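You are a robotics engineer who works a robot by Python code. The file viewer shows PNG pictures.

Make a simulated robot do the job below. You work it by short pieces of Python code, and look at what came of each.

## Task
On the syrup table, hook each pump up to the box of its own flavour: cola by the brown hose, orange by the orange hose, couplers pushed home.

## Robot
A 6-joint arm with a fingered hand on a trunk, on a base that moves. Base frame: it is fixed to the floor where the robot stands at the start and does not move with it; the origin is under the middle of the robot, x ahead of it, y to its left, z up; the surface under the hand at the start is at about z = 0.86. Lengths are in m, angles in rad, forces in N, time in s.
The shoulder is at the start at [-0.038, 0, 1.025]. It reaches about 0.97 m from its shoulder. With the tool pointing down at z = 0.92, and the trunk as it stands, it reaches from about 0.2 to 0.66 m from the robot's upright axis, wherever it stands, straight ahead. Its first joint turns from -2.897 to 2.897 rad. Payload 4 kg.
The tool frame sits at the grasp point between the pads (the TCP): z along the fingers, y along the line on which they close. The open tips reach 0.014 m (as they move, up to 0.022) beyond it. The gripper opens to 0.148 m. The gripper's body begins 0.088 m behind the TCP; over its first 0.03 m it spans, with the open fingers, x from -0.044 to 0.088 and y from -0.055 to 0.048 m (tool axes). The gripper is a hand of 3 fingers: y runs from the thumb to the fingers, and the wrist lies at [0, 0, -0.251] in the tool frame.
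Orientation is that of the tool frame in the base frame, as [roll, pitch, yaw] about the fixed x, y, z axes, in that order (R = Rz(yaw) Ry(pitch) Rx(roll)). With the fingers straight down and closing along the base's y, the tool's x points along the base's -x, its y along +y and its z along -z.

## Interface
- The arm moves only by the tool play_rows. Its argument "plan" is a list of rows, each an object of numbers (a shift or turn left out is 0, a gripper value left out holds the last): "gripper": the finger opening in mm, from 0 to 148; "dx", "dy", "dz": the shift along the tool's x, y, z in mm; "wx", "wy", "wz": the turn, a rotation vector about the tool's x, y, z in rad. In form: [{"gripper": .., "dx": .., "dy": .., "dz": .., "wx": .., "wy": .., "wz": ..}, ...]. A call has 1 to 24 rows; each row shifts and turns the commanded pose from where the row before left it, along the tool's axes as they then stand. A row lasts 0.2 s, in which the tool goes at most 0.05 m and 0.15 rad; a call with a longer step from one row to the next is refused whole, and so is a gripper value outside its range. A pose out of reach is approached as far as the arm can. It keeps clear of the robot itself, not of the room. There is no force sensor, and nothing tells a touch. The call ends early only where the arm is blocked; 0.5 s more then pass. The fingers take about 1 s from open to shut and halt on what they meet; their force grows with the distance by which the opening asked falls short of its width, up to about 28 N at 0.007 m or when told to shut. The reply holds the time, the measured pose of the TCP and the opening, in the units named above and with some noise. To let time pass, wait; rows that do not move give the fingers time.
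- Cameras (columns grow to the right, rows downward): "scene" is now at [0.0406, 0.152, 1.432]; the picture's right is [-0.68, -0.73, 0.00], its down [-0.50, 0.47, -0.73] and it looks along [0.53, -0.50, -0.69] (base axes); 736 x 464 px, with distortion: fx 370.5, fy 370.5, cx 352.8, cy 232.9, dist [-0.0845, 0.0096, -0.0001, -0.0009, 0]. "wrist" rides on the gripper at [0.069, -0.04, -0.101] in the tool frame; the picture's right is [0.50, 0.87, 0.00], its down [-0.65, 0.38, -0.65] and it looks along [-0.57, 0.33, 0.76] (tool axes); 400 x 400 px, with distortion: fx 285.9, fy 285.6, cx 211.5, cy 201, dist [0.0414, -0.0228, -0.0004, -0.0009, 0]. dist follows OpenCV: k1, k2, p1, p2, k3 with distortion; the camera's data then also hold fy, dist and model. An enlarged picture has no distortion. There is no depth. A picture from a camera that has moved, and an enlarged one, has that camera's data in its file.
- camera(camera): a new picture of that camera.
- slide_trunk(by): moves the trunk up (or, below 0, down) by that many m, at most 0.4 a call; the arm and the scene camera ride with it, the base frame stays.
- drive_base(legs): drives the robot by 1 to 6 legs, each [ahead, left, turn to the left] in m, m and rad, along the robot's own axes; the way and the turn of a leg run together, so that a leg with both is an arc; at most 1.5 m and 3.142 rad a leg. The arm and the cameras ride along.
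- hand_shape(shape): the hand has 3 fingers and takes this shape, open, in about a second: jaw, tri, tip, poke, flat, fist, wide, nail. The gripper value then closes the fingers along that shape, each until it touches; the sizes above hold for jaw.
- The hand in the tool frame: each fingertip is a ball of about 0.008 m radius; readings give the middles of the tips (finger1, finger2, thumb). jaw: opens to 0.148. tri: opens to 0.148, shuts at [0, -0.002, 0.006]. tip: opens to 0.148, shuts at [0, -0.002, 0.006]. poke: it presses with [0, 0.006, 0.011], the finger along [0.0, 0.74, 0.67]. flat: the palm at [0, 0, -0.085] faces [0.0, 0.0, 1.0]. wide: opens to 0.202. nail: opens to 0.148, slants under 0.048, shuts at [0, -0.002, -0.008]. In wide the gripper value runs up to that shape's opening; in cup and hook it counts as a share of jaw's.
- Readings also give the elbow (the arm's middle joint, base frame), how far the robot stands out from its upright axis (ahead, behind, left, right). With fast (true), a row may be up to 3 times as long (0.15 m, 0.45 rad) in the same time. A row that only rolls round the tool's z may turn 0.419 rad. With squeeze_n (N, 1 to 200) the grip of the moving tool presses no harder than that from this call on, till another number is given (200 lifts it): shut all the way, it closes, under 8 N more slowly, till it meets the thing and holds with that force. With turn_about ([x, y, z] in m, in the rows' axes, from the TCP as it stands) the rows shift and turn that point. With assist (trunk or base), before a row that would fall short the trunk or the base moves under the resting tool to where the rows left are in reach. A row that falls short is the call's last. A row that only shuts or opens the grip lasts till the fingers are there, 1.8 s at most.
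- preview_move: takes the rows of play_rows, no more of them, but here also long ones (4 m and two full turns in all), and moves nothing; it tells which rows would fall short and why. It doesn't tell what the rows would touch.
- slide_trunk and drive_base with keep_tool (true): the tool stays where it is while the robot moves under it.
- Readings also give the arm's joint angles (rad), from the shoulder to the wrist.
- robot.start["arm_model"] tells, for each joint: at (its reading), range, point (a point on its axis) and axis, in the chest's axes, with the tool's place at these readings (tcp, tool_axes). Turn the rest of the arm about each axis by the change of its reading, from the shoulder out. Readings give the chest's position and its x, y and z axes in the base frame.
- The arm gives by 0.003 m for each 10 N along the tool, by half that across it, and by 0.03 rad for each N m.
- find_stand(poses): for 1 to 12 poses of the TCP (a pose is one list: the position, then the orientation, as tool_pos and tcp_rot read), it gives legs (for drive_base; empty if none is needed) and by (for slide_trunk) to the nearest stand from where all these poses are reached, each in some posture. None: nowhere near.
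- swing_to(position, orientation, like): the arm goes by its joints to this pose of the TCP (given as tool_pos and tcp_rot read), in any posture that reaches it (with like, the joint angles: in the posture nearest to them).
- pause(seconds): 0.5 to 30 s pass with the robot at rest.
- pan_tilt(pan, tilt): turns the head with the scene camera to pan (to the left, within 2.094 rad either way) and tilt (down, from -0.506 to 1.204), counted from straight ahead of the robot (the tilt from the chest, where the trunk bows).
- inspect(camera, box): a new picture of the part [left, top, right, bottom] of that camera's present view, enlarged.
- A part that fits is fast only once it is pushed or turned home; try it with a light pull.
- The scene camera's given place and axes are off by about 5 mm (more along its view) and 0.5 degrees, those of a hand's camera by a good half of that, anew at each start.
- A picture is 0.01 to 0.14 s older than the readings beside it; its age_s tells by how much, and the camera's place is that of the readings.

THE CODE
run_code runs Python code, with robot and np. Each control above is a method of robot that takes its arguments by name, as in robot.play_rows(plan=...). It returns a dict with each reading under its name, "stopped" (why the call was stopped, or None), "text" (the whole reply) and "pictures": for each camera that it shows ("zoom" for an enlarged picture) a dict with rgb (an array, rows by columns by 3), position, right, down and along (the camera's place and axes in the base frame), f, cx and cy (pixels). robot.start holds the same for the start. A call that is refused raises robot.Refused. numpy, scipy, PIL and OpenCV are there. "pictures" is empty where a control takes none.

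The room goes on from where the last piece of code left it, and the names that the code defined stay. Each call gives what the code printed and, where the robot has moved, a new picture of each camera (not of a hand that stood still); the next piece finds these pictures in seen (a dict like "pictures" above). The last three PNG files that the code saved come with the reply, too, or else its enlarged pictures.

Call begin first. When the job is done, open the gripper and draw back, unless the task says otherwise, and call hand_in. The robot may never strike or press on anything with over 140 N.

Request:
begin()

```text
The code runs in /workdir/runs/start0.
time: 0.0
tool_pos: [0.1876, -0.4112, 1.183]
tcp_rot: [3.141, 0.0, 3.141]
gripper_width: 0.1479
shape: jaw
fingertips: [[0.0711, 0.0419, 0.006], [-0.0711, 0.0409, 0.0062], [-0.0002, -0.0815, 0.0058]]
joint angles: [1.232, 0.164, 0.0, 1.283, 0.178, 1.63, -2.787]
elbow: [0.0623, -0.0931, 1.3742]
trunk travel left (down, up): [-0.175, 0.142]
robot x, y, heading: [-0.0027, -0.0016, -0.003]
stands out: [0.27, 0.313, 0.36, 0.503]
chest position: [-0.0681, 0.0003, 1.03]
chest axes: [[0.9823, 0.0, -0.1875], [0.0, 1.0, 0.0], [0.1875, 0.0, 0.9823]]
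head pan, tilt: [-0.75, 0.757]
at 0 s; pictures: scene, wrist
```

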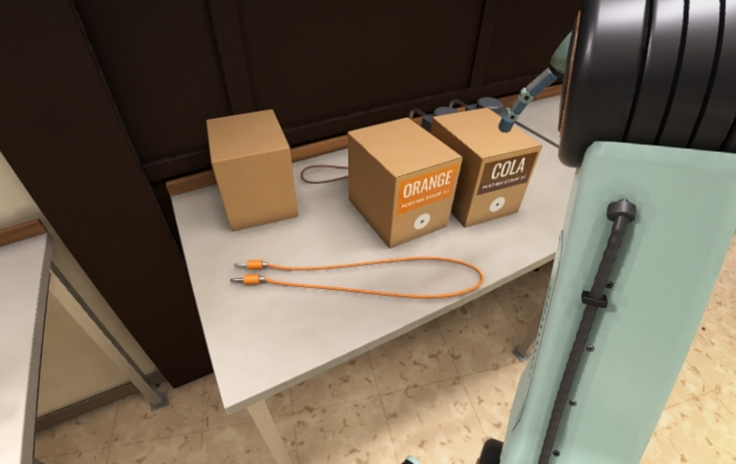

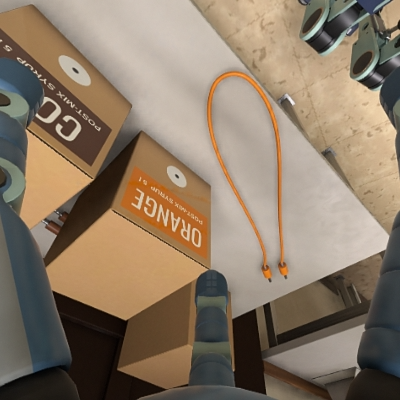

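```python
import json
print({k:v for k,v in robot.start.items() if k not in ('pictures',)})
for k,p in robot.start['pictures'].items():
    print(k,{a:b for a,b in p.items() if a!='rgb'})
r=robot.inspect(camera='scene',box=[280,60,580,260])
print(r['text'])
r=robot.inspect(camera='scene',box=[200,220,320,310])
```

```text
{'stopped': None, 'text': 'time: 0.0\ntool_pos: [0.1876, -0.4112, 1.183]\ntcp_rot: [3.141, 0.0, 3.141]\ngripper_width: 0.1479\nshape: jaw\nfingertips: [[0.0711, 0.0419, 0.006], [-0.0711, 0.0409, 0.0062], [-0.0002, -0.0815, 0.0058]]\njoint angles: [1.232, 0.164, 0.0, 1.283, 0.178, 1.63, -2.787]\nelbow: [0.0623, -0.0931, 1.3742]\ntrunk travel left (down, up): [-0.175, 0.142]\nrobot x, y, heading: [-0.0027, -0.0016, -0.003]\nstands out: [0.27, 0.313, 0.36, 0.503]\nchest position: [-0.0681, 0.0003, 1.03]\nchest axes: [[0.9823, 0.0, -0.1875], [0.0, 1.0, 0.0], [0.1875, 0.0, 0.9823]]\nhead pan, tilt: [-0.75, 0.757]', 'time': 0.0, 'tool_pos': [0.1876, -0.4112, 1.183], 'tcp_rot': [3.141, 0.0, 3.141], 'gripper_width': 0.1479, 'shape': 'jaw', 'fingertips': [[0.0711, 0.0419, 0.006], [-0.0711, 0.0409, 0.0062], [-0.0002, -0.0815, 0.0058]], 'joint angles': [1.232, 0.164, 0.0, 1.283, 0.178, 1.63, -2.787], 'elbow': [0.0623, -0.0931, 1.3742], 'trunk travel left (down, up)': [-0.175, 0.142], 'robot x, y, heading': [-0.0027, -0.0016, -0.003], 'stands out': [0.27, 0.313, 0.36, 0.503], 'chest position': [-0.0681, 0.0003, 1.03], 'chest axes': [[0.9823, 0.0, -0.1875], [0.0, 1.0, 0.0], [0.1875, 0.0, 0.9823]], 'head pan, tilt': [-0.75, 0.757], 'arm_model': {'at': [1.2322, 0.16336, 0.0, 1.28282, 0.17855, 1.63084, -2.78642], 'range': [[-2.86234, 2.86234], [-1.46608, 2.05949], [0.0, 0.0], [0.03491, 2.56563], [-2.86234, 2.86234], [-2.00713, 2.00713], [-3.00197, 3.00197]], 'point':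 [[0.03, 0.0, -0.1675], [0.03, 0.0, 0.0], [0.0361, -0.0172, 0.1108], [0.0627, -0.0928, 0.3632], [0.0976, -0.1919, 0.4147], [0.175, -0.4118, 0.4439], [0.1882, -0.4118, 0.3752]], 'axis': [[0.0, 0.0, -1.0], [0.9432, 0.3322, 0.0], [0.0, 0.0, 0.0], [0.9432, 0.3322, 0.0], [0.3296, -0.9359, 0.1243], [0.9209, 0.3477, 0.1762], [0.1879, -0.0001, -0.9822]], 'slides': [False, False, False, False, False, False, False], 'tcp': [0.2221, -0.4118, 0.1977], 'tool_axes': [[-0.9822, 0.0, -0.1879], [0.0, 1.0, -0.0001], [0.1879, -0.0001, -0.9822]]}}
scene {'position': array([0.0406, 0.152 , 1.432 ]), 'right': array([-0.6817, -0.7317,  0.    ]), 'down': array([-0.5025,  0.4682, -0.7269]), 'along': array([ 0.5318, -0.4955, -0.6868]), 'f': 370.5, 'cx': 352.8, 'cy': 232.9, 'fy': 370.5, 'dist': array([-0.0845,  0.0096, -0.0001, -0.0009,  0.    ]), 'model': 'radial', 'age_s': 0.068}
wrist {'position': array([ 0.1185, -0.4517,  1.2834]), 'right': array([-0.5007,  0.8656, -0.0011]), 'down': array([0.654 , 0.3791, 0.6546]), 'along': array([ 0.5671,  0.3271, -0.7559]), 'f': 285.9, 'cx': 211.5, 'cy': 201.0, 'fy': 285.6, 'dist': array([ 0.0414, -0.0228, -0.0004, -0.0009,  0.    ]), 'model': 'radial', 'age_s': 0.092}
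2.19 times; it has an f, cx and cy of its own
at 0 s; pictures: 002_zoom.png, 003_zoom.png
```

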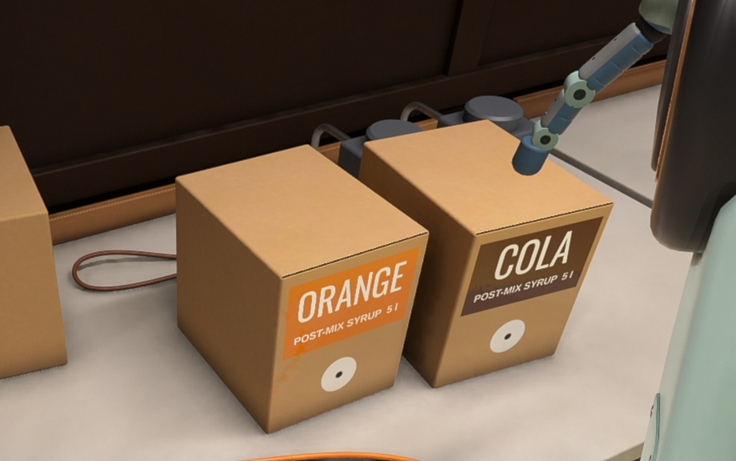

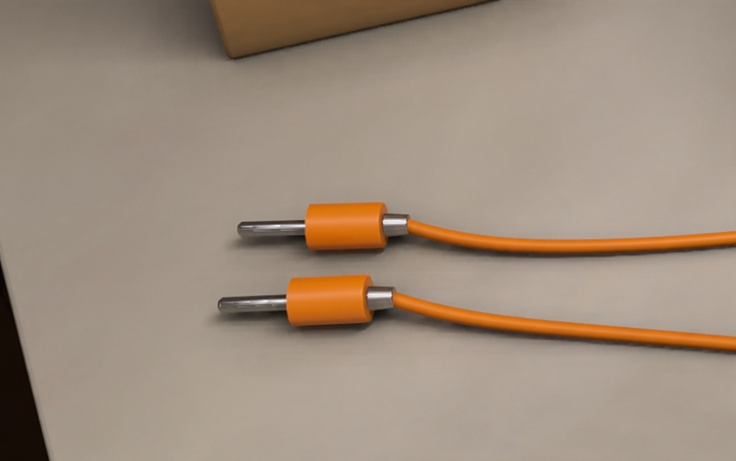

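```python
import cv2
from PIL import Image
from scipy.spatial.transform import Rotation as Rot
np.set_printoptions(precision=4,suppress=True)
def ray(p,u,v):
    K=np.array([[p['f'],0,p['cx']],[0,p.get('fy',p['f']),p['cy']],[0,0,1.]])
    d=p.get('dist',None)
    if d is not None and np.any(np.array(d)!=0):
        x,y=cv2.undistortPoints(np.array([[[u,v]]],float),K,np.array(d,float))[0,0]
    else:
        x,y=(u-K[0,2])/K[0,0],(v-K[1,2])/K[1,1]
    w=np.array(p['right'])*x+np.array(p['down'])*y+np.array(p['along'])
    return np.array(p['position'],float),w/np.linalg.norm(w)
def onz(p,u,v,z=0.86):
    o,w=ray(p,u,v); return o+w*(z-o[2])/w[2]
def proj(p,X):
    X=np.atleast_2d(np.array(X,float))-np.array(p['position'])
    c=np.stack([X@np.array(p['right']),X@np.array(p['down']),X@np.array(p['along'])],1)
    K=np.array([[p['f'],0,p['cx']],[0,p.get('fy',p['f']),p['cy']],[0,0,1.]])
    d=p.get('dist',None); d=np.zeros(5) if d is None else np.array(d,float)
    return cv2.projectPoints(c,np.zeros(3),np.zeros(3),K,d)[0][:,0]
def tri(obs):
    A=np.zeros((3,3));b=np.zeros(3);R=[]
    for p,u,v in obs:
        o,w=ray(p,u,v);M=np.eye(3)-np.outer(w,w);A+=M;b+=M@o;R.append((o,M))
    X=np.linalg.solve(A,b)
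    return X,[round(float(np.linalg.norm(M@(X-o))),4) for o,M in R]
S0=robot.start['pictures']['scene'];W0=robot.start['pictures']['wrist']
for n,(u,v) in dict(tableNL=(228,408),tableFL=(170,196),edgeR=(555,252),obFL=(391,247),obFR=(447,226),obBL=(350,199),cbFL=(466,226),cbFR=(517,212),plainFL=(232,230),plainFR=(298,215),c1=(254,264),c2=(252,279),loop=(483,277),brown=(302,175)).items():
    print(n,onz(S0,u,v))
print(tri([(S0,422,221),(W0,176,176)]),tri([(S0,497,204),(W0,74,70)]))
print(tri([(S0,254,264),(W0,267,272)]),tri([(S0,252,279),(W0,283,269)]))
r=robot.pan_tilt(pan=-1.4,tilt=0.7)
```

```text
tableNL [0.3284 0.1441 0.86  ]
tableFL [ 0.905 -0.011  0.86 ]
edgeR [ 0.1373 -0.543   0.86  ]
obFL [ 0.3947 -0.2909  0.86  ]
obFR [ 0.3523 -0.4355  0.86  ]
obBL [ 0.5782 -0.3394  0.86  ]
cbFL [ 0.3219 -0.4682  0.86  ]
cbFR [ 0.2649 -0.6041  0.86  ]
plainFL [ 0.6788 -0.0652  0.86  ]
plainFR [ 0.6174 -0.2077  0.86  ]
c1 [ 0.5545 -0.0465  0.86  ]
c2 [ 0.5226 -0.0218  0.86  ]
loop [ 0.2094 -0.3647  0.86  ]
brown [ 0.7439 -0.3156  0.86  ]
(array([ 0.3795, -0.3652,  0.905 ]), [0.0043, 0.0043]) (array([ 0.2999, -0.5439,  0.9005]), [0.0035, 0.0035])
(array([ 0.5519, -0.0446,  0.8699]), [0.0047, 0.0047]) (array([ 0.5212, -0.0203,  0.8704]), [0.0056, 0.0056])
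at 1 s; pictures: scene, wrist
```

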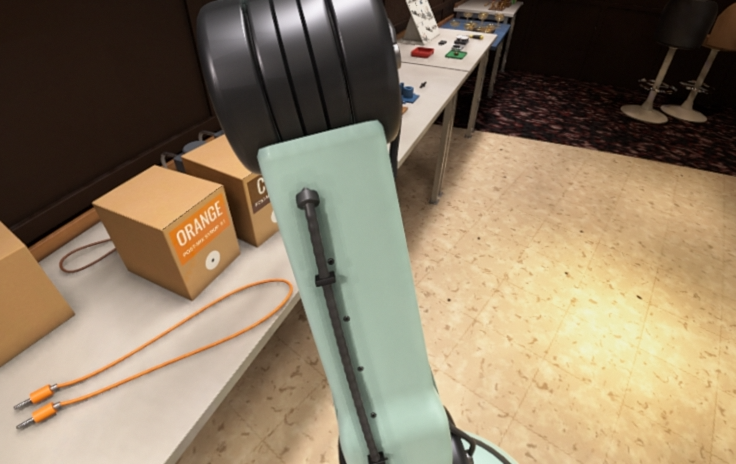

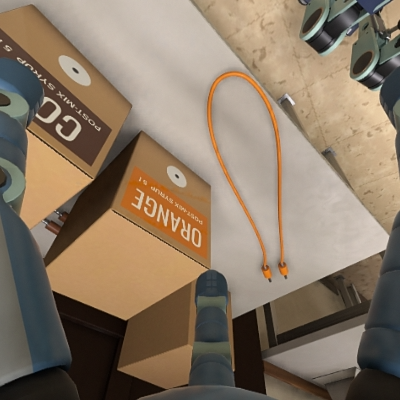

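```python
ST={}
def upd(r):
    if 'tool_pos' in r:
        ST.update({k:v for k,v in r.items() if k not in('pictures','text')})
    return r
upd(r)
def pose():
    return np.array(ST['tool_pos']),Rot.from_euler('xyz',ST['tcp_rot']).as_matrix()
def rows_to(p0,R0,p1,R1,step=0.04,astep=0.12,grip=None,n=None):
    p1=np.array(p1,float)
    rv=Rot.from_matrix(R0.T@R1).as_rotvec()
    if n is None: n=max(1,int(np.ceil(max(np.linalg.norm(p1-p0)/step,np.linalg.norm(rv)/astep))))
    rows=[];R=R0.copy()
    for i in range(n):
        d=R.T@(p1-p0)/n*1000;w=rv/n
        row=dict(dx=float(d[0]),dy=float(d[1]),dz=float(d[2]),wx=float(w[0]),wy=float(w[1]),wz=float(w[2]))
        if grip is not None: row['gripper']=grip
        rows.append(row);R=R@Rot.from_rotvec(w).as_matrix()
    return rows
def show(r=None):
    print('t',ST['time'],'pos',ST['tool_pos'],'rot',ST['tcp_rot'],'w',ST['gripper_width'],'q',ST['joint angles'],'stopped',ST.get('stopped'))
def move(p1,R1=None,step=0.04,astep=0.12,grip=None,**kw):
    p0,R0=pose()
    if R1 is None:R1=R0
    rows=rows_to(p0,R0,p1,R1,step,astep,grip)
    for i in range(0,len(rows),24):
        r=upd(robot.play_rows(plan=rows[i:i+24],**kw))
        if r['stopped']: print('STOP',r['stopped']);break
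    show();return r
def prev(p1,R1=None):
    p0,R0=pose()
    if R1 is None:R1=R0
    rows=rows_to(p0,R0,p1,R1,0.1,0.3)
    print(robot.preview_move(plan=rows)['text'])
def eul(R): return [float(a) for a in Rot.from_matrix(R).as_euler('xyz')]
def Rz(a): return Rot.from_euler('z',a).as_matrix()
def Ry(a): return Rot.from_euler('y',a).as_matrix()
def Rx(a): return Rot.from_euler('x',a).as_matrix()
RD=np.array([[-1.,0,0],[0,1,0],[0,0,-1]])
r=upd(robot.slide_trunk(by=0.13));print(r['text'])
prev([0.45,-0.5,1.25],RD)
prev([0.5,-0.5,1.22],Ry(-0.3)@RD)
```

```text
time: 3.6
tool_pos: [0.1859, -0.4114, 1.3114]
tcp_rot: [3.141, 0.002, 3.141]
gripper_width: 0.1479
shape: jaw
fingertips: [[0.0711, 0.0419, 0.006], [-0.0711, 0.0409, 0.0062], [-0.0002, -0.0815, 0.0058]]
joint angles: [1.196, 0.168, 0.0, 1.34, 0.086, 1.599, -2.763]
elbow: [0.057, -0.0934, 1.5125]
trunk travel left (down, up): [-0.305, 0.012]
robot x, y, heading: [-0.0028, -0.0016, -0.003]
stands out: [0.268, 0.26, 0.32, 0.503]
chest position: [-0.0441, -0.0004, 1.1601]
chest axes: [[0.996, 0.0, -0.0897], [0.0, 1.0, 0.0001], [0.0897, -0.0001, 0.996]]
head pan, tilt: [-1.398, 0.7]
would fall short: row 3 (row 3: the arm is stretched; short by 0.061 m and 0.0 rad; no clear posture reaches the last pose from here; it does with the base 0.2 m ahead and 0.0 to the left; it does with the tool turned by [-0.524, 0.0, 0.0] rad about the base axes; with assist the robot looks for a place from which the rows are in reach)
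fingertips at the last pose, as now bent (base frame): [[0.381, -0.459, 1.245], [0.523, -0.459, 1.245], [0.452, -0.582, 1.245]]
would fall short: row 4 (row 4: the arm is stretched; short by 0.015 m and 0.017 rad; no clear posture reaches the last pose from here; it does with the base 0.0 m ahead and -0.1 to the left; it does with the tool turned by [-0.175, -0.192, -0.052] rad about the base axes; with assist the robot looks for a place from which the rows are in reach)
fingertips at the last pose, as now bent (base frame): [[0.436, -0.459, 1.195], [0.571, -0.459, 1.236], [0.503, -0.582, 1.216]]
at 4 s; pictures: scene, wrist
```

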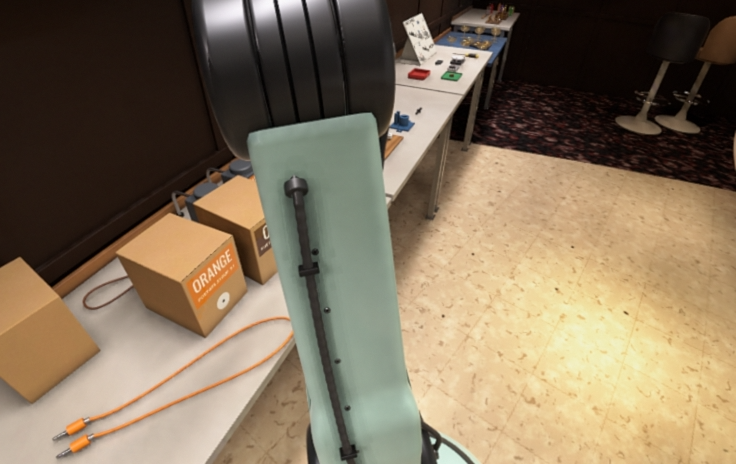

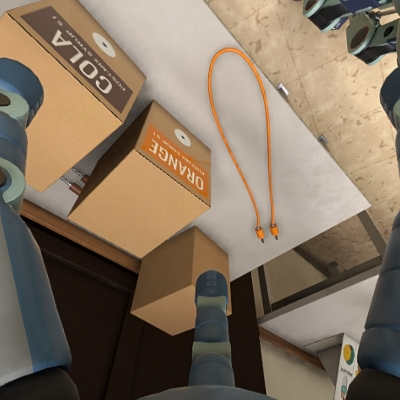

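```python
r=upd(robot.drive_base(legs=[[-0.06,0,0],[0,0,-0.268],[0,-0.55,0]]));print(r['text'])
r=upd(robot.pan_tilt(pan=-0.1,tilt=0.75))
```

```text
time: 10.3
tool_pos: [-0.1294, -0.9811, 1.313]
tcp_rot: [-3.141, 0.003, 2.881]
gripper_width: 0.1479
shape: jaw
fingertips: [[0.0711, 0.0419, 0.006], [-0.0711, 0.0409, 0.0062], [-0.0002, -0.0815, 0.0058]]
joint angles: [1.197, 0.168, 0.0, 1.339, 0.087, 1.602, -2.765]
elbow: [-0.1735, -0.6377, 1.5126]
trunk travel left (down, up): [-0.304, 0.012]
robot x, y, heading: [-0.2042, -0.5363, -0.263]
stands out: [0.27, 0.26, 0.319, 0.503]
chest position: [-0.2456, -0.5249, 1.1601]
chest axes: [[0.9623, -0.2563, -0.0912], [0.2574, 0.9663, 0.0003], [0.088, -0.0237, 0.9958]]
head pan, tilt: [-1.398, 0.7]
at 12 s; pictures: scene, wrist
```

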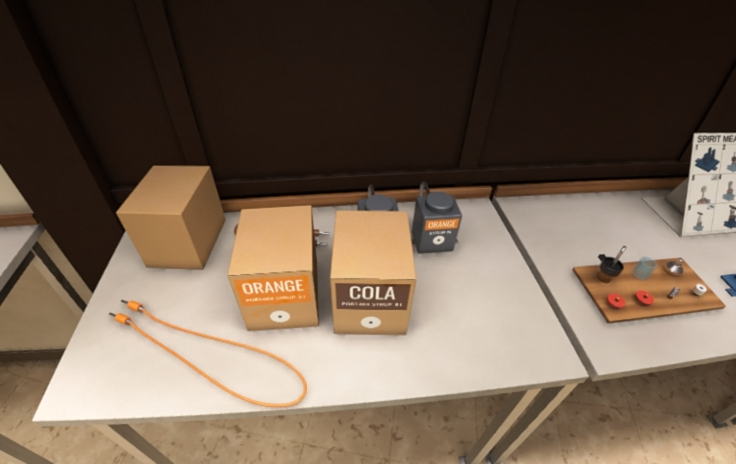

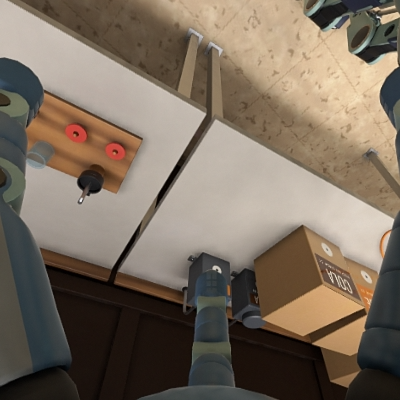

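```python
S1=seen['scene'];W1=seen['wrist']
print({a:b for a,b in S1.items() if a!='rgb'})
z1=robot.inspect(camera='scene',box=[300,170,480,280])['pictures']['zoom']
z2=robot.inspect(camera='scene',box=[220,240,430,350])['pictures']['zoom']
z3=robot.inspect(camera='wrist',box=[170,220,330,360])['pictures']['zoom']
```

```text
{'position': array([-0.0997, -0.3538,  1.5651]), 'right': array([-0.3535, -0.9354,  0.    ]), 'down': array([-0.6379,  0.2411, -0.7314]), 'along': array([ 0.6842, -0.2586, -0.6819]), 'f': 370.5, 'cx': 352.8, 'cy': 232.9, 'fy': 370.5, 'dist': array([-0.0845,  0.0096, -0.0001, -0.0009,  0.    ]), 'model': 'radial', 'age_s': 0.082}
at 12 s; pictures: 013_zoom.png, 014_zoom.png, 015_zoom.png
```

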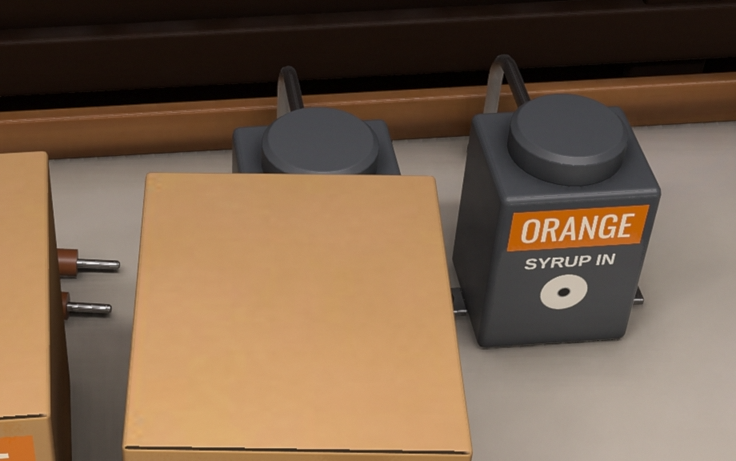

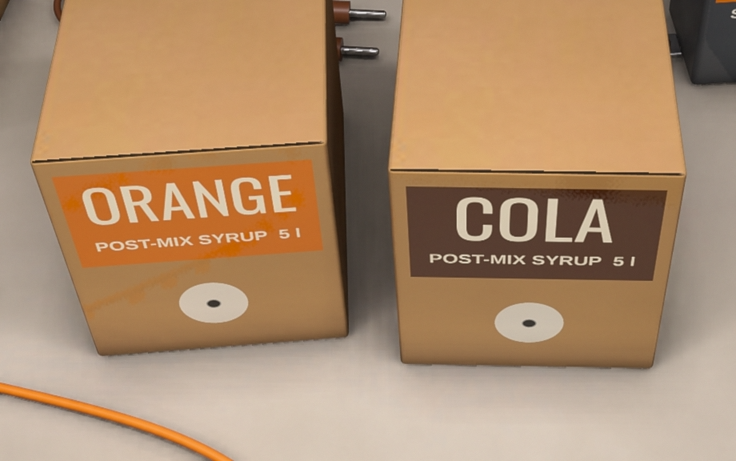

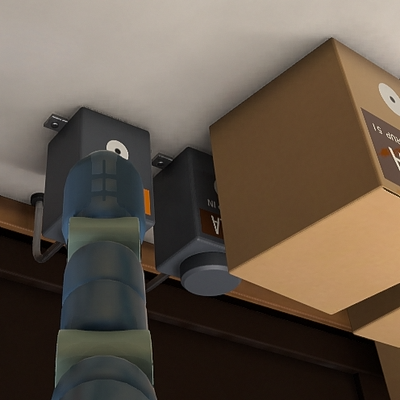

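```python
a=onz(S1,34,421);b=onz(S1,588,376);print(a,b,np.arctan2(*(a-b)[[0,1]]))
TH=-0.268
A_=np.array([np.cos(TH),np.sin(TH),0]);L_=np.array([-np.sin(TH),np.cos(TH),0]);Z_=np.array([0,0,1.])
O_=np.array([0.328,0.144,0]);RT=np.stack([A_,L_,Z_],1)
def T(P): return (np.array(P)-O_)@RT
def B(p): return O_+RT@np.array(p,float)
for n,(p,u,v,z) in dict(NL=(S1,34,421,.86),NR=(S1,588,376,.86),FR=(S1,490,198,.86),
 opFL=(z1,478,346,.86),opFR=(z1,628,340,.86),obFL=(z2,99,355,.86),obFR=(z2,347,336,.86),cbFL=(z2,401,363,.86),cbFR=(z2,653,368,.86),
 b1tip=(z1,119,266,.871),b2tip=(z1,111,310,.871),b1b=(z1,78,265,.871),b2b=(z1,69,307,.871),c1=(S1,136,305,.871),c2=(S1,122,319,.871)).items():
    print(n,T(onz(p,u,v,z)))
# box height
for zz in (1.02,1.03,1.04):
    print(zz,[T(onz(p,u,v,zz)) for p,u,v in [(z2,388,170),(z2,686,175),(z1,146,174),(z1,435,177)]])
    print('  ',[T(onz(p,u,v,zz)) for p,u,v in [(z2,32,162),(z2,327,143),(S1,241,209),(z1,47,152)]])
for zz in (.96,.97,.98,.99):
    print(zz,[T(onz(p,u,v,zz)) for p,u,v in [(z1,503,200),(z1,659,193),(z1,474,115),(z1,235,129),(z1,385,121)]])
print(T([*ST['robot x, y, heading'][:2],0]))
```

```text
[0.3294 0.135  0.86  ] [ 0.0362 -0.9197  0.86  ] 0.2711772480117568
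NL [ 0.0038 -0.0083  0.86  ]
NR [ 0.0003 -1.103   0.86  ]
FR [ 0.5926 -1.1093  0.86  ]
opFL [ 0.3772 -0.8274  0.86  ]
opFR [ 0.3734 -0.9262  0.86  ]
obFL [ 0.1795 -0.4044  0.86  ]
obFR [ 0.1788 -0.56    0.86  ]
cbFL [ 0.1561 -0.5932  0.86  ]
cbFR [ 0.1379 -0.7494  0.86  ]
b1tip [ 0.4633 -0.5983  0.871 ]
b2tip [ 0.4215 -0.591   0.871 ]
b1b [ 0.4669 -0.5706  0.871 ]
b2b [ 0.4269 -0.5636  0.871 ]
c1 [ 0.262  -0.1362  0.871 ]
c2 [ 0.2244 -0.1157  0.871 ]
1.02 [array([ 0.1784, -0.5928,  1.02  ]), array([ 0.1596, -0.756 ,  1.02  ]), array([ 0.3788, -0.6161,  1.02  ]), array([ 0.3608, -0.7793,  1.02  ])]
   [array([ 0.2027, -0.396 ,  1.02  ]), array([ 0.2014, -0.5595,  1.02  ]), array([ 0.4074, -0.3954,  1.02  ]), array([ 0.404 , -0.5602,  1.02  ])]
1.03 [array([ 0.17  , -0.5928,  1.03  ]), array([ 0.1515, -0.753 ,  1.03  ]), array([ 0.3667, -0.6157,  1.03  ]), array([ 0.3491, -0.7759,  1.03  ])]
   [array([ 0.1938, -0.3996,  1.03  ]), array([ 0.1925, -0.5601,  1.03  ]), array([ 0.3948, -0.399 ,  1.03  ]), array([ 0.3915, -0.5608,  1.03  ])]
1.04 [array([ 0.1616, -0.5928,  1.04  ]), array([ 0.1434, -0.7501,  1.04  ]), array([ 0.3546, -0.6153,  1.04  ]), array([ 0.3373, -0.7725,  1.04  ])]
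   [array([ 0.1849, -0.4032,  1.04  ]), array([ 0.1837, -0.5607,  1.04  ]), array([ 0.3822, -0.4027,  1.04  ]), array([ 0.3789, -0.5614,  1.04  ])]
0.96 [array([ 0.4056, -0.8373,  0.96  ]), array([ 0.4031, -0.9356,  0.96  ]), array([ 0.4922, -0.8384,  0.96  ]), array([ 0.492 , -0.6794,  0.96  ]), array([ 0.4913, -0.7786,  0.96  ])]
0.97 [array([ 0.3942, -0.8333,  0.97  ]), array([ 0.3918, -0.9299,  0.97  ]), array([ 0.4794, -0.8343,  0.97  ]), array([ 0.4792, -0.6779,  0.97  ]), array([ 0.4785, -0.7755,  0.97  ])]
0.98 [array([ 0.3829, -0.8292,  0.98  ]), array([ 0.3805, -0.9243,  0.98  ]), array([ 0.4667, -0.8303,  0.98  ]), array([ 0.4665, -0.6765,  0.98  ]), array([ 0.4658, -0.7725,  0.98  ])]
0.99 [array([ 0.3716, -0.8252,  0.99  ]), array([ 0.3692, -0.9186,  0.99  ]), array([ 0.4539, -0.8262,  0.99  ]), array([ 0.4537, -0.6751,  0.99  ]), array([ 0.453 , -0.7694,  0.99  ])]
[-0.333  -0.7967  0.    ]
at 12 s; pictures: none, as the robot has not moved
```

```python
def unit(v): v=np.array(v,float);return v/np.linalg.norm(v)
def Rzx(z,x):
    z=unit(z);x=np.array(x,float);x=unit(x-z*(x@z));return RT@np.stack([x,np.cross(z,x),z],1)
def Rzy(z,y):
    z=unit(z);y=np.array(y,float);y=unit(y-z*(y@z));return RT@np.stack([np.cross(y,z),y,z],1)
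def Rcam(z,c):
    # camera side (tool dir .866,-.5) toward c
    return Rzx(z,c)@Rz(np.radians(30))
def swing(p,R,like=None):
    kw={} if like is None else dict(like=like)
    r=upd(robot.swing_to(position=[float(x) for x in p],orientation=eul(R),**kw));show();return r
th=np.radians(40)
Rl=Rcam([np.sin(th),0,-np.cos(th)],[1,0,0])
print(RT.T@Rl@np.array([-.57,.33,.76]))
r=swing(B([0.37,-0.68,1.25]),Rl)
print(r['text'])
```

```text
[-0.016  -0.0008 -1.0056]
t 17.6 pos [0.5059, -0.6092, 1.2495] rot [-2.747, -0.589, -0.911] w 0.1479 q [-0.208, 0.436, 0.0, 1.215, -0.229, 0.728, 2.417] stopped None
time: 17.6
tool_pos: [0.5059, -0.6092, 1.2495]
tcp_rot: [-2.747, -0.589, -0.911]
gripper_width: 0.1479
shape: jaw
fingertips: [[0.0711, 0.0419, 0.006], [-0.0711, 0.0409, 0.0062], [-0.0002, -0.0815, 0.0058]]
joint angles: [-0.208, 0.436, 0.0, 1.215, -0.229, 0.728, 2.417]
elbow: [0.0048, -0.5496, 1.4611]
trunk travel left (down, up): [-0.304, 0.012]
robot x, y, heading: [-0.2041, -0.5361, -0.263]
stands out: [0.754, 0.26, 0.343, 0.26]
chest position: [-0.2455, -0.5245, 1.1601]
chest axes: [[0.9623, -0.2563, -0.0911], [0.2574, 0.9663, 0.0], [0.0881, -0.0234, 0.9958]]
head pan, tilt: [-0.101, 0.75]
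at 18 s; pictures: scene, wrist
```

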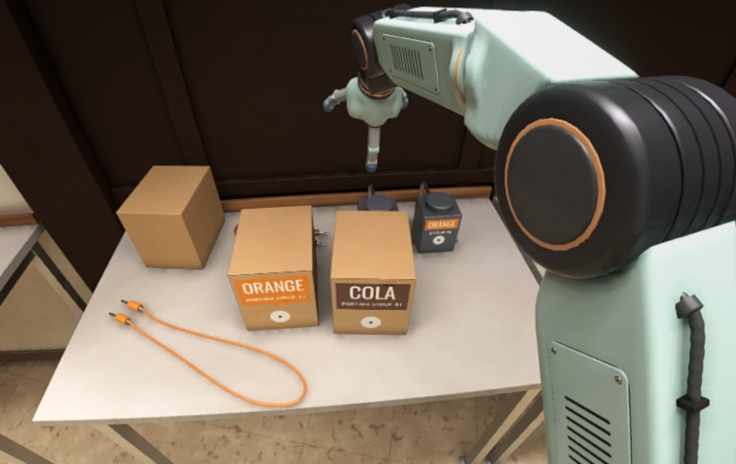

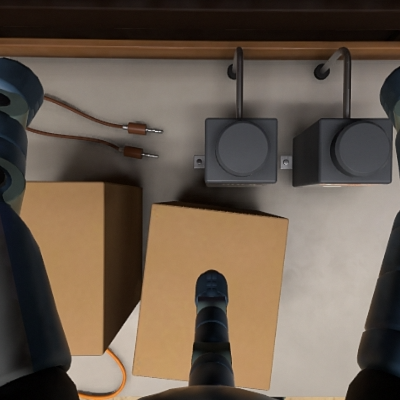

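```python
W2=seen['wrist'];S2=seen['scene']
z4=robot.inspect(camera='wrist',box=[140,90,320,270])['pictures']['zoom']
z5=robot.inspect(camera='wrist',box=[90,95,180,185])['pictures']['zoom']
print(T(W2['position']))
r=move(B([0.37,-0.42,1.22]))
W3=robot.camera(camera='wrist')['pictures']['wrist']
```

```text
[ 0.3661 -0.6798  1.3778]
t 19.6 pos [0.5711, -0.3607, 1.2224] rot [-2.745, -0.589, -0.91] w 0.1479 q [-0.609, 0.888, 0.0, 0.501, -0.473, 1.114, 2.777] stopped None
at 20 s; pictures: scene, wrist, 018_zoom.png, 019_zoom.png
```

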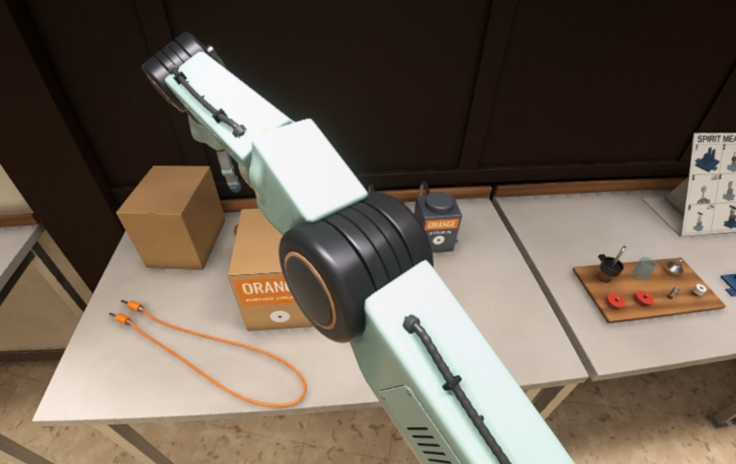

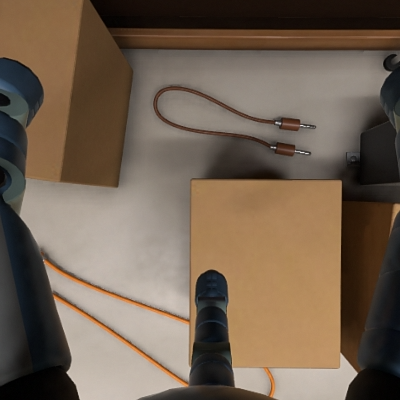

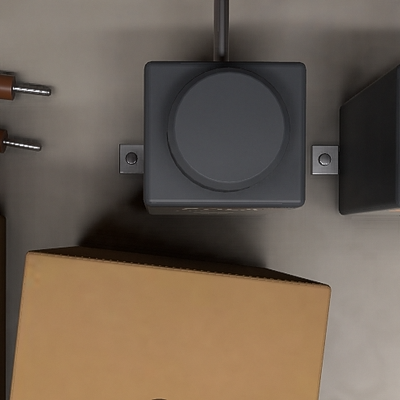

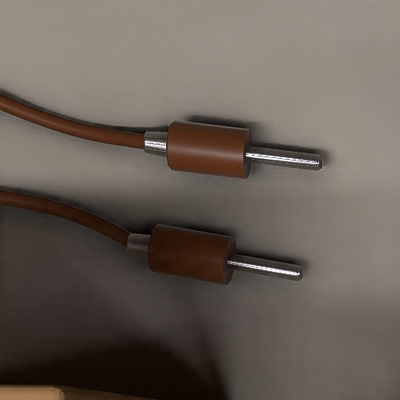

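```python
pts=[(276,123),(262,121),(245,116),(228,108),(210,98),(190,90),(170,88),(158,93),(154,103),(159,116),(175,127),(200,132),(230,134),(255,139),(271,147)]
P=np.array([T(onz(W3,u,v,.863)) for u,v in pts]);print('len',np.linalg.norm(np.diff(P,axis=0),axis=1).sum());print(P)
for n,(u,v) in dict(tip1=(322,162),f1=(248,154),b1=(168,146),fe1=(145,143),top=(208,124),bot=(205,174),tip2=(302,273),f2=(232,261),b2=(151,247),fe2=(128,241)).items(): print(n,T(onz(z5,u,v,.87)))
for n,(u,v,z) in dict(bl=(27,251,1.045),br=(331,286,1.045),pfl=(144,204,.985),pfr=(305,203,.985),pbl=(145,62,.985)).items(): print(n,T(onz(z4,u,v,z)))
print('ob', [T(tri([(W3,341,180),(W2,104,182)])[0]),T(tri([(W3,339,368),(W2,104,355)])[0])])
r=move(B([0.15,-0.62,1.25]))
def grip(w,n=1,**kw):
    r=upd(robot.play_rows(plan=[dict(gripper=w)]*n,**kw));return r
for sh in ['jaw','tri','tip','nail']:
    upd(robot.hand_shape(shape=sh))
    for w in (80,45,30,20,10,0):
        r=grip(w);print(sh,w,r['gripper_width'],r['fingertips'])
```

```text
len 0.45264696763148005
[[ 0.4861 -0.5314  0.863 ]
 [ 0.4894 -0.5078  0.863 ]
 [ 0.4978 -0.479   0.863 ]
 [ 0.511  -0.4503  0.863 ]
 [ 0.5276 -0.4198  0.863 ]
 [ 0.5406 -0.3862  0.863 ]
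 [ 0.5437 -0.3526  0.863 ]
 [ 0.5352 -0.3325  0.863 ]
 [ 0.5186 -0.3257  0.863 ]
 [ 0.497  -0.334   0.863 ]
 [ 0.4788 -0.3608  0.863 ]
 [ 0.4707 -0.4031  0.863 ]
 [ 0.4675 -0.4539  0.863 ]
 [ 0.4592 -0.4962  0.863 ]
 [ 0.4458 -0.5234  0.863 ]]
tip1 [ 0.4799 -0.594   0.87  ]
f1 [ 0.483  -0.5647  0.87  ]
b1 [ 0.4861 -0.533   0.87  ]
fe1 [ 0.4873 -0.5239  0.87  ]
top [ 0.4948 -0.5489  0.87  ]
bot [ 0.4751 -0.5476  0.87  ]
tip2 [ 0.436 -0.586  0.87 ]
f2 [ 0.4407 -0.5583  0.87  ]
b2 [ 0.4462 -0.5261  0.87  ]
fe2 [ 0.4486 -0.517   0.87  ]
bl [ 0.358  -0.6112  1.045 ]
br [ 0.34  -0.77   1.045]
pfl [ 0.3856 -0.6708  0.985 ]
pfr [ 0.3864 -0.7699  0.985 ]
pbl [ 0.4725 -0.6713  0.985 ]
ob [array([ 0.3808, -0.5576,  1.0496]), array([ 0.1826, -0.557 ,  1.0485])]
t 21.9 pos [0.3099, -0.4904, 1.2476] rot [-2.744, -0.589, -0.91] w 0.1479 q [-0.515, -0.066, 0.0, 1.932, -0.618, 0.653, 2.991] stopped None
jaw 80 0.0801 [[0.0411, 0.024, 0.0062], [-0.0409, 0.0239, 0.0054], [-0.0001, -0.0485, 0.0064]]
jaw 45 0.0418 [[0.0227, 0.0133, 0.0058], [-0.0234, 0.0131, 0.0049], [-0.0005, -0.0275, 0.005]]
jaw 30 0.0279 [[0.015, 0.0089, 0.0035], [-0.015, 0.0095, 0.0039], [-0.0003, -0.0202, 0.0054]]
jaw 20 0.0184 [[0.0157, 0.0077, 0.0051], [-0.0149, 0.008, 0.0055], [-0.0008, -0.0166, 0.0054]]
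jaw 10 0.0108 [[0.006, 0.0024, 0.003], [-0.0064, 0.0032, 0.0032], [-0.0003, -0.0095, 0.003]]
jaw 0 0.0001 [[0.0051, 0.002, 0.0059], [-0.0052, 0.0027, 0.0063], [0.0002, -0.0068, 0.0064]]
tri 80 0.0783 [[0.0399, 0.0238, 0.0059], [-0.04, 0.0231, 0.0066], [-0.0006, -0.0484, 0.0061]]
tri 45 0.0417 [[0.0237, 0.0135, 0.005], [-0.0235, 0.0146, 0.0054], [-0.0004, -0.0292, 0.0061]]
tri 30 0.0287 [[0.0178, 0.0116, 0.0057], [-0.0192, 0.0106, 0.0064], [-0.0008, -0.022, 0.0066]]
tri 20 0.0197 [[0.0135, 0.0078, 0.0052], [-0.0136, 0.0068, 0.0053], [-0.0003, -0.0165, 0.006]]
tri 10 0.0089 [[0.0106, 0.0056, 0.0062], [-0.0105, 0.0054, 0.0062], [-0.0002, -0.0124, 0.0062]]
tri 0 0.0 [[0.006, 0.0033, 0.006], [-0.0051, 0.0044, 0.0062], [-0.0005, -0.0057, 0.0063]]
tip 80 0.0776 [[0.0399, 0.023, 0.0062], [-0.04, 0.0233, 0.0061], [-0.0008, -0.0467, 0.006]]
tip 45 0.0439 [[0.0254, 0.015, 0.0063], [-0.0261, 0.0153, 0.0064], [-0.0002, -0.0292, 0.0066]]
tip 30 0.0289 [[0.0185, 0.0107, 0.0049], [-0.018, 0.0104, 0.0052], [-0.0005, -0.0201, 0.0056]]
tip 20 0.0192 [[0.0147, 0.0086, 0.0059], [-0.0145, 0.0075, 0.0045], [-0.0007, -0.0184, 0.0059]]
tip 10 0.0103 [[0.0077, 0.0044, 0.0042], [-0.0068, 0.0038, 0.004], [-0.0006, -0.0094, 0.0039]]
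tip 0 0.0 [[0.0054, 0.0035, 0.0053], [-0.0049, 0.003, 0.0047], [-0.0006, -0.0061, 0.0048]]
nail 80 0.0792 [[0.0419, 0.0241, 0.0051], [-0.0413, 0.024, 0.0056], [0.0, -0.0477, 0.0062]]
nail 45 0.0391 [[0.0218, 0.0122, -0.0098], [-0.0222, 0.0112, -0.0102], [0.0001, -0.0292, -0.0068]]
nail 30 0.0283 [[0.0191, 0.011, -0.0086], [-0.0191, 0.0108, -0.0089], [-0.0003, -0.0222, -0.0103]]
nail 20 0.0199 [[0.0146, 0.0092, -0.0088], [-0.0153, 0.0098, -0.0095], [-0.0007, -0.0183, -0.0076]]
nail 10 0.0102 [[0.0087, 0.0048, -0.0106], [-0.0093, 0.005, -0.0108], [0.0, -0.013, -0.0089]]
nail 0 0.0 [[0.0058, 0.004, -0.008], [-0.0055, 0.0042, -0.0079], [0.0, -0.0054, -0.0081]]
at 56 s; pictures: scene, wrist
```

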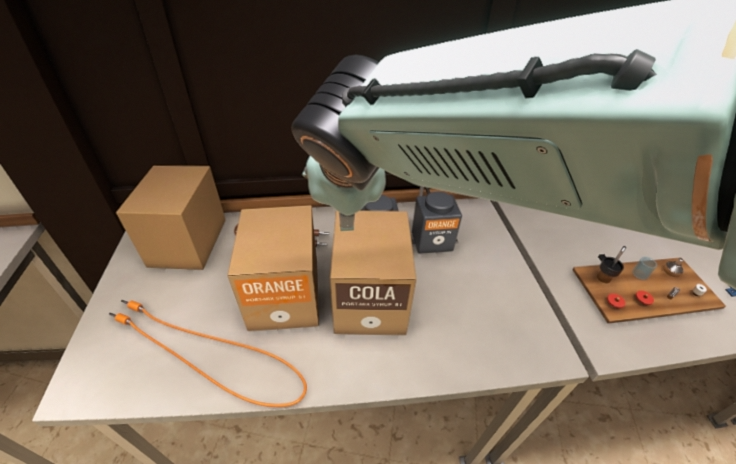

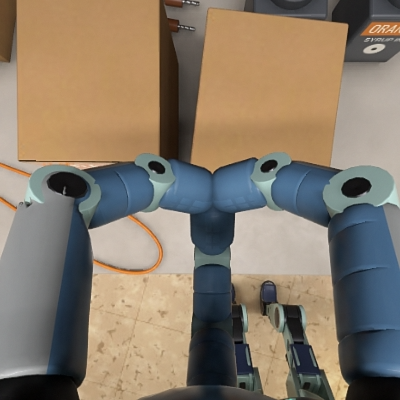

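```python
upd(robot.hand_shape(shape='jaw'))
grip(148)
th=np.radians(5)
Rb=Rcam([np.sin(th),0,-np.cos(th)],[1,0.3,0])
prev(B([0.1,-0.72,1.2]),Rb)
r=move(B([0.1,-0.72,1.2]),Rb)
r=upd(robot.pan_tilt(pan=-0.3,tilt=1.2))
```

```text
every row is in reach
fingertips at the last pose, as now bent (base frame): [[0.275, -0.647, 1.2], [0.153, -0.579, 1.188], [0.274, -0.505, 1.196]]
t 58.6 pos [0.2333, -0.5799, 1.2011] rot [-3.118, -0.088, -0.503] w 0.1482 q [-0.175, 0.049, 0.0, 1.749, -0.033, 1.164, 1.995] stopped None
at 60 s; pictures: scene, wrist
```

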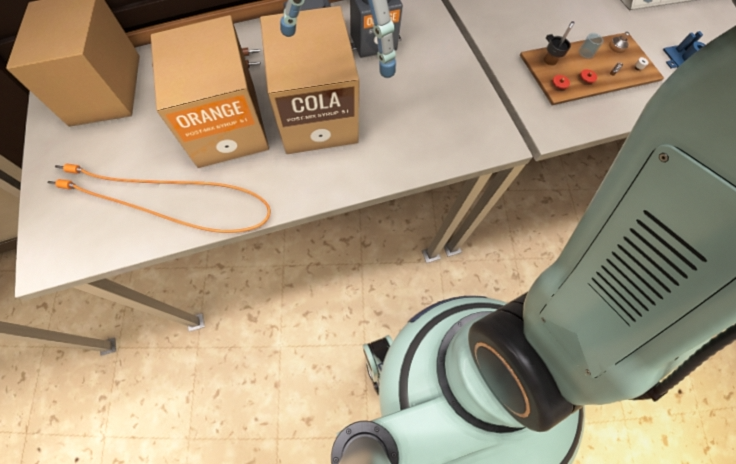

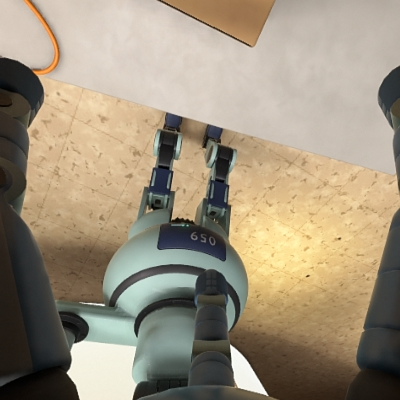

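```python
W4=seen['wrist'];S4=seen['scene']
ax=np.array([*ST['robot x, y, heading'][:2],0]);print(T(ax),T(ST['chest position']),T(W4['position']),T(S4['position']))
for zz in (0.7,0.75,0.8,0.85,0.9):
    print(zz,[T(onz(W4,u,v,zz))[:2] for u,v in [(104,280),(248,290),(190,224)]],[T(onz(S4,u,v,zz))[:2] for u,v in [(470,297),(379,390),(584,420)]])
for zz in (0,0.2,0.35,0.45):
    print(zz,T(onz(W4,167,135,zz)),T(onz(W4,222,150,zz)),T(onz(S4,372,345,zz)))
print(T(onz(S4,196,327,0)),T(onz(S4,432,258,0)))
z=robot.inspect(camera='wrist',box=[90,95,290,330])
z=robot.inspect(camera='scene',box=[330,270,600,464])
```

```text
[-0.333  -0.7967  0.    ] [-0.3756 -0.7954  1.1608] [ 0.1667 -0.6992  1.3092] [-0.3111 -0.6018  1.5324]
0.7 [array([-0.6443, -0.5987]), array([-0.5778, -1.0686]), array([-0.3439, -0.8065])] [array([-0.23  , -0.9056]), array([-0.357 , -0.6455]), array([-0.5507, -1.0413])]
0.75 [array([-0.5777, -0.6069]), array([-0.5167, -1.0383]), array([-0.302 , -0.7977])] [array([-0.2349, -0.8874]), array([-0.3542, -0.6428]), array([-0.5363, -1.0149])]
0.8 [array([-0.5112, -0.6152]), array([-0.4556, -1.0079]), array([-0.2601, -0.7889])] [array([-0.2398, -0.8691]), array([-0.3514, -0.6402]), array([-0.5219, -0.9885])]
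0.85 [array([-0.4446, -0.6234]), array([-0.3945, -0.9776]), array([-0.2181, -0.7801])] [array([-0.2446, -0.8509]), array([-0.3487, -0.6376]), array([-0.5075, -0.9621])]
0.9 [array([-0.378 , -0.6317]), array([-0.3334, -0.9473]), array([-0.1762, -0.7713])] [array([-0.2495, -0.8326]), array([-0.3459, -0.635 ]), array([-0.4931, -0.9357])]
0 [-0.4138 -0.6869  0.    ] [-0.4162 -0.9659  0.    ] [-0.2257 -0.7077  0.    ]
0.2 [-0.3251 -0.6888  0.2   ] [-0.3272 -0.9251  0.2   ] [-0.2368 -0.6939  0.2   ]
0.35 [-0.2586 -0.6902  0.35  ] [-0.2604 -0.8946  0.35  ] [-0.2452 -0.6835  0.35  ]
0.45 [-0.2143 -0.6911  0.45  ] [-0.2159 -0.8742  0.45  ] [-0.2508 -0.6766  0.45  ]
[ 0.0452 -0.0358  0.    ] [ 0.0457 -1.0683  0.    ]
at 60 s; pictures: 059_zoom.png, 060_zoom.png
```

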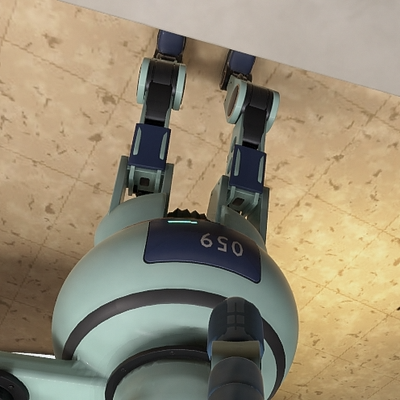

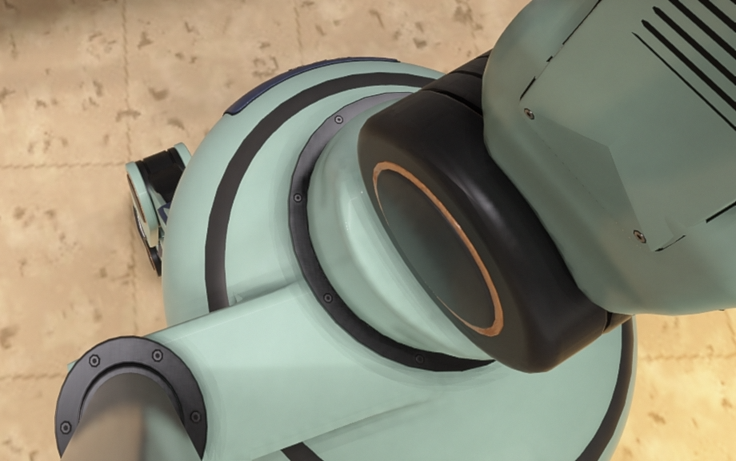

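```python
r=upd(robot.pan_tilt(pan=-0.25,tilt=0.65))
Rv=Rzy([0,0,-1],[0,-1,0])  # thumb to the left
print(eul(Rv))
prev(B([0.1,-0.72,1.25]),Rv)
r=move(B([0.1,-0.72,1.25]),Rv)
def zoomat(cam,X,half=40,p=None):
    if p is None: p=robot.camera(camera=cam)['pictures'][cam]
    u,v=proj(p,X)[0]
    H,Wd=p['rgb'].shape[:2]
    hw=half*Wd/H
    u=min(max(u,hw),Wd-hw);v=min(max(v,half),H-half)
    return robot.inspect(camera=cam,box=[int(round(u-hw)),int(round(v-half)),int(round(u+hw)),int(round(v+half))])['pictures']['zoom']
ims=[]
r=upd(robot.hand_shape(shape='wide'));print(r['fingertips'])
c=pose()[0]+np.array([0,0,0.05])
ims.append(zoomat('scene',c,95)['rgb'])
r=grip(180);print(r['gripper_width'],r['fingertips']);ims.append(zoomat('scene',c,95)['rgb'])
r=grip(150);print(r['gripper_width'],r['fingertips'])
r=upd(robot.hand_shape(shape='jaw'))
r=grip(60);ims.append(zoomat('scene',c,95)['rgb'])
r=grip(20);ims.append(zoomat('scene',c,95)['rgb'])
def save(im,n='a.png'): Image.fromarray(np.asarray(im).astype(np.uint8)).save(n)
h=min(i.shape[0] for i in ims);w=min(i.shape[1] for i in ims);ims=[i[:h,:w] for i in ims]
save(np.vstack([np.hstack(ims[:2]),np.hstack(ims[2:])]))
```

```text
[3.141592653589793, 0.0, -0.268]
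every row is in reach
fingertips at the last pose, as now bent (base frame): [[0.29, -0.633, 1.243], [0.154, -0.596, 1.244], [0.255, -0.496, 1.243]]
t 62.2 pos [0.2333, -0.5741, 1.2493] rot [-3.14, -0.002, -0.269] w 0.1482 q [-0.176, 0.091, 0.0, 1.553, -0.014, 1.407, 1.759] stopped None
[[0.0952, 0.0561, -0.0114], [-0.0945, 0.0555, -0.011], [-0.0006, -0.1068, -0.0127]]
0.177 [[0.0835, 0.0476, -0.0026], [-0.0836, 0.0478, -0.0029], [-0.0002, -0.0969, -0.0047]]
0.1471 [[0.0714, 0.041, 0.0063], [-0.0698, 0.0416, 0.0065], [0.0, -0.0826, 0.0059]]
at 70 s; pictures: scene, wrist, a.png
```

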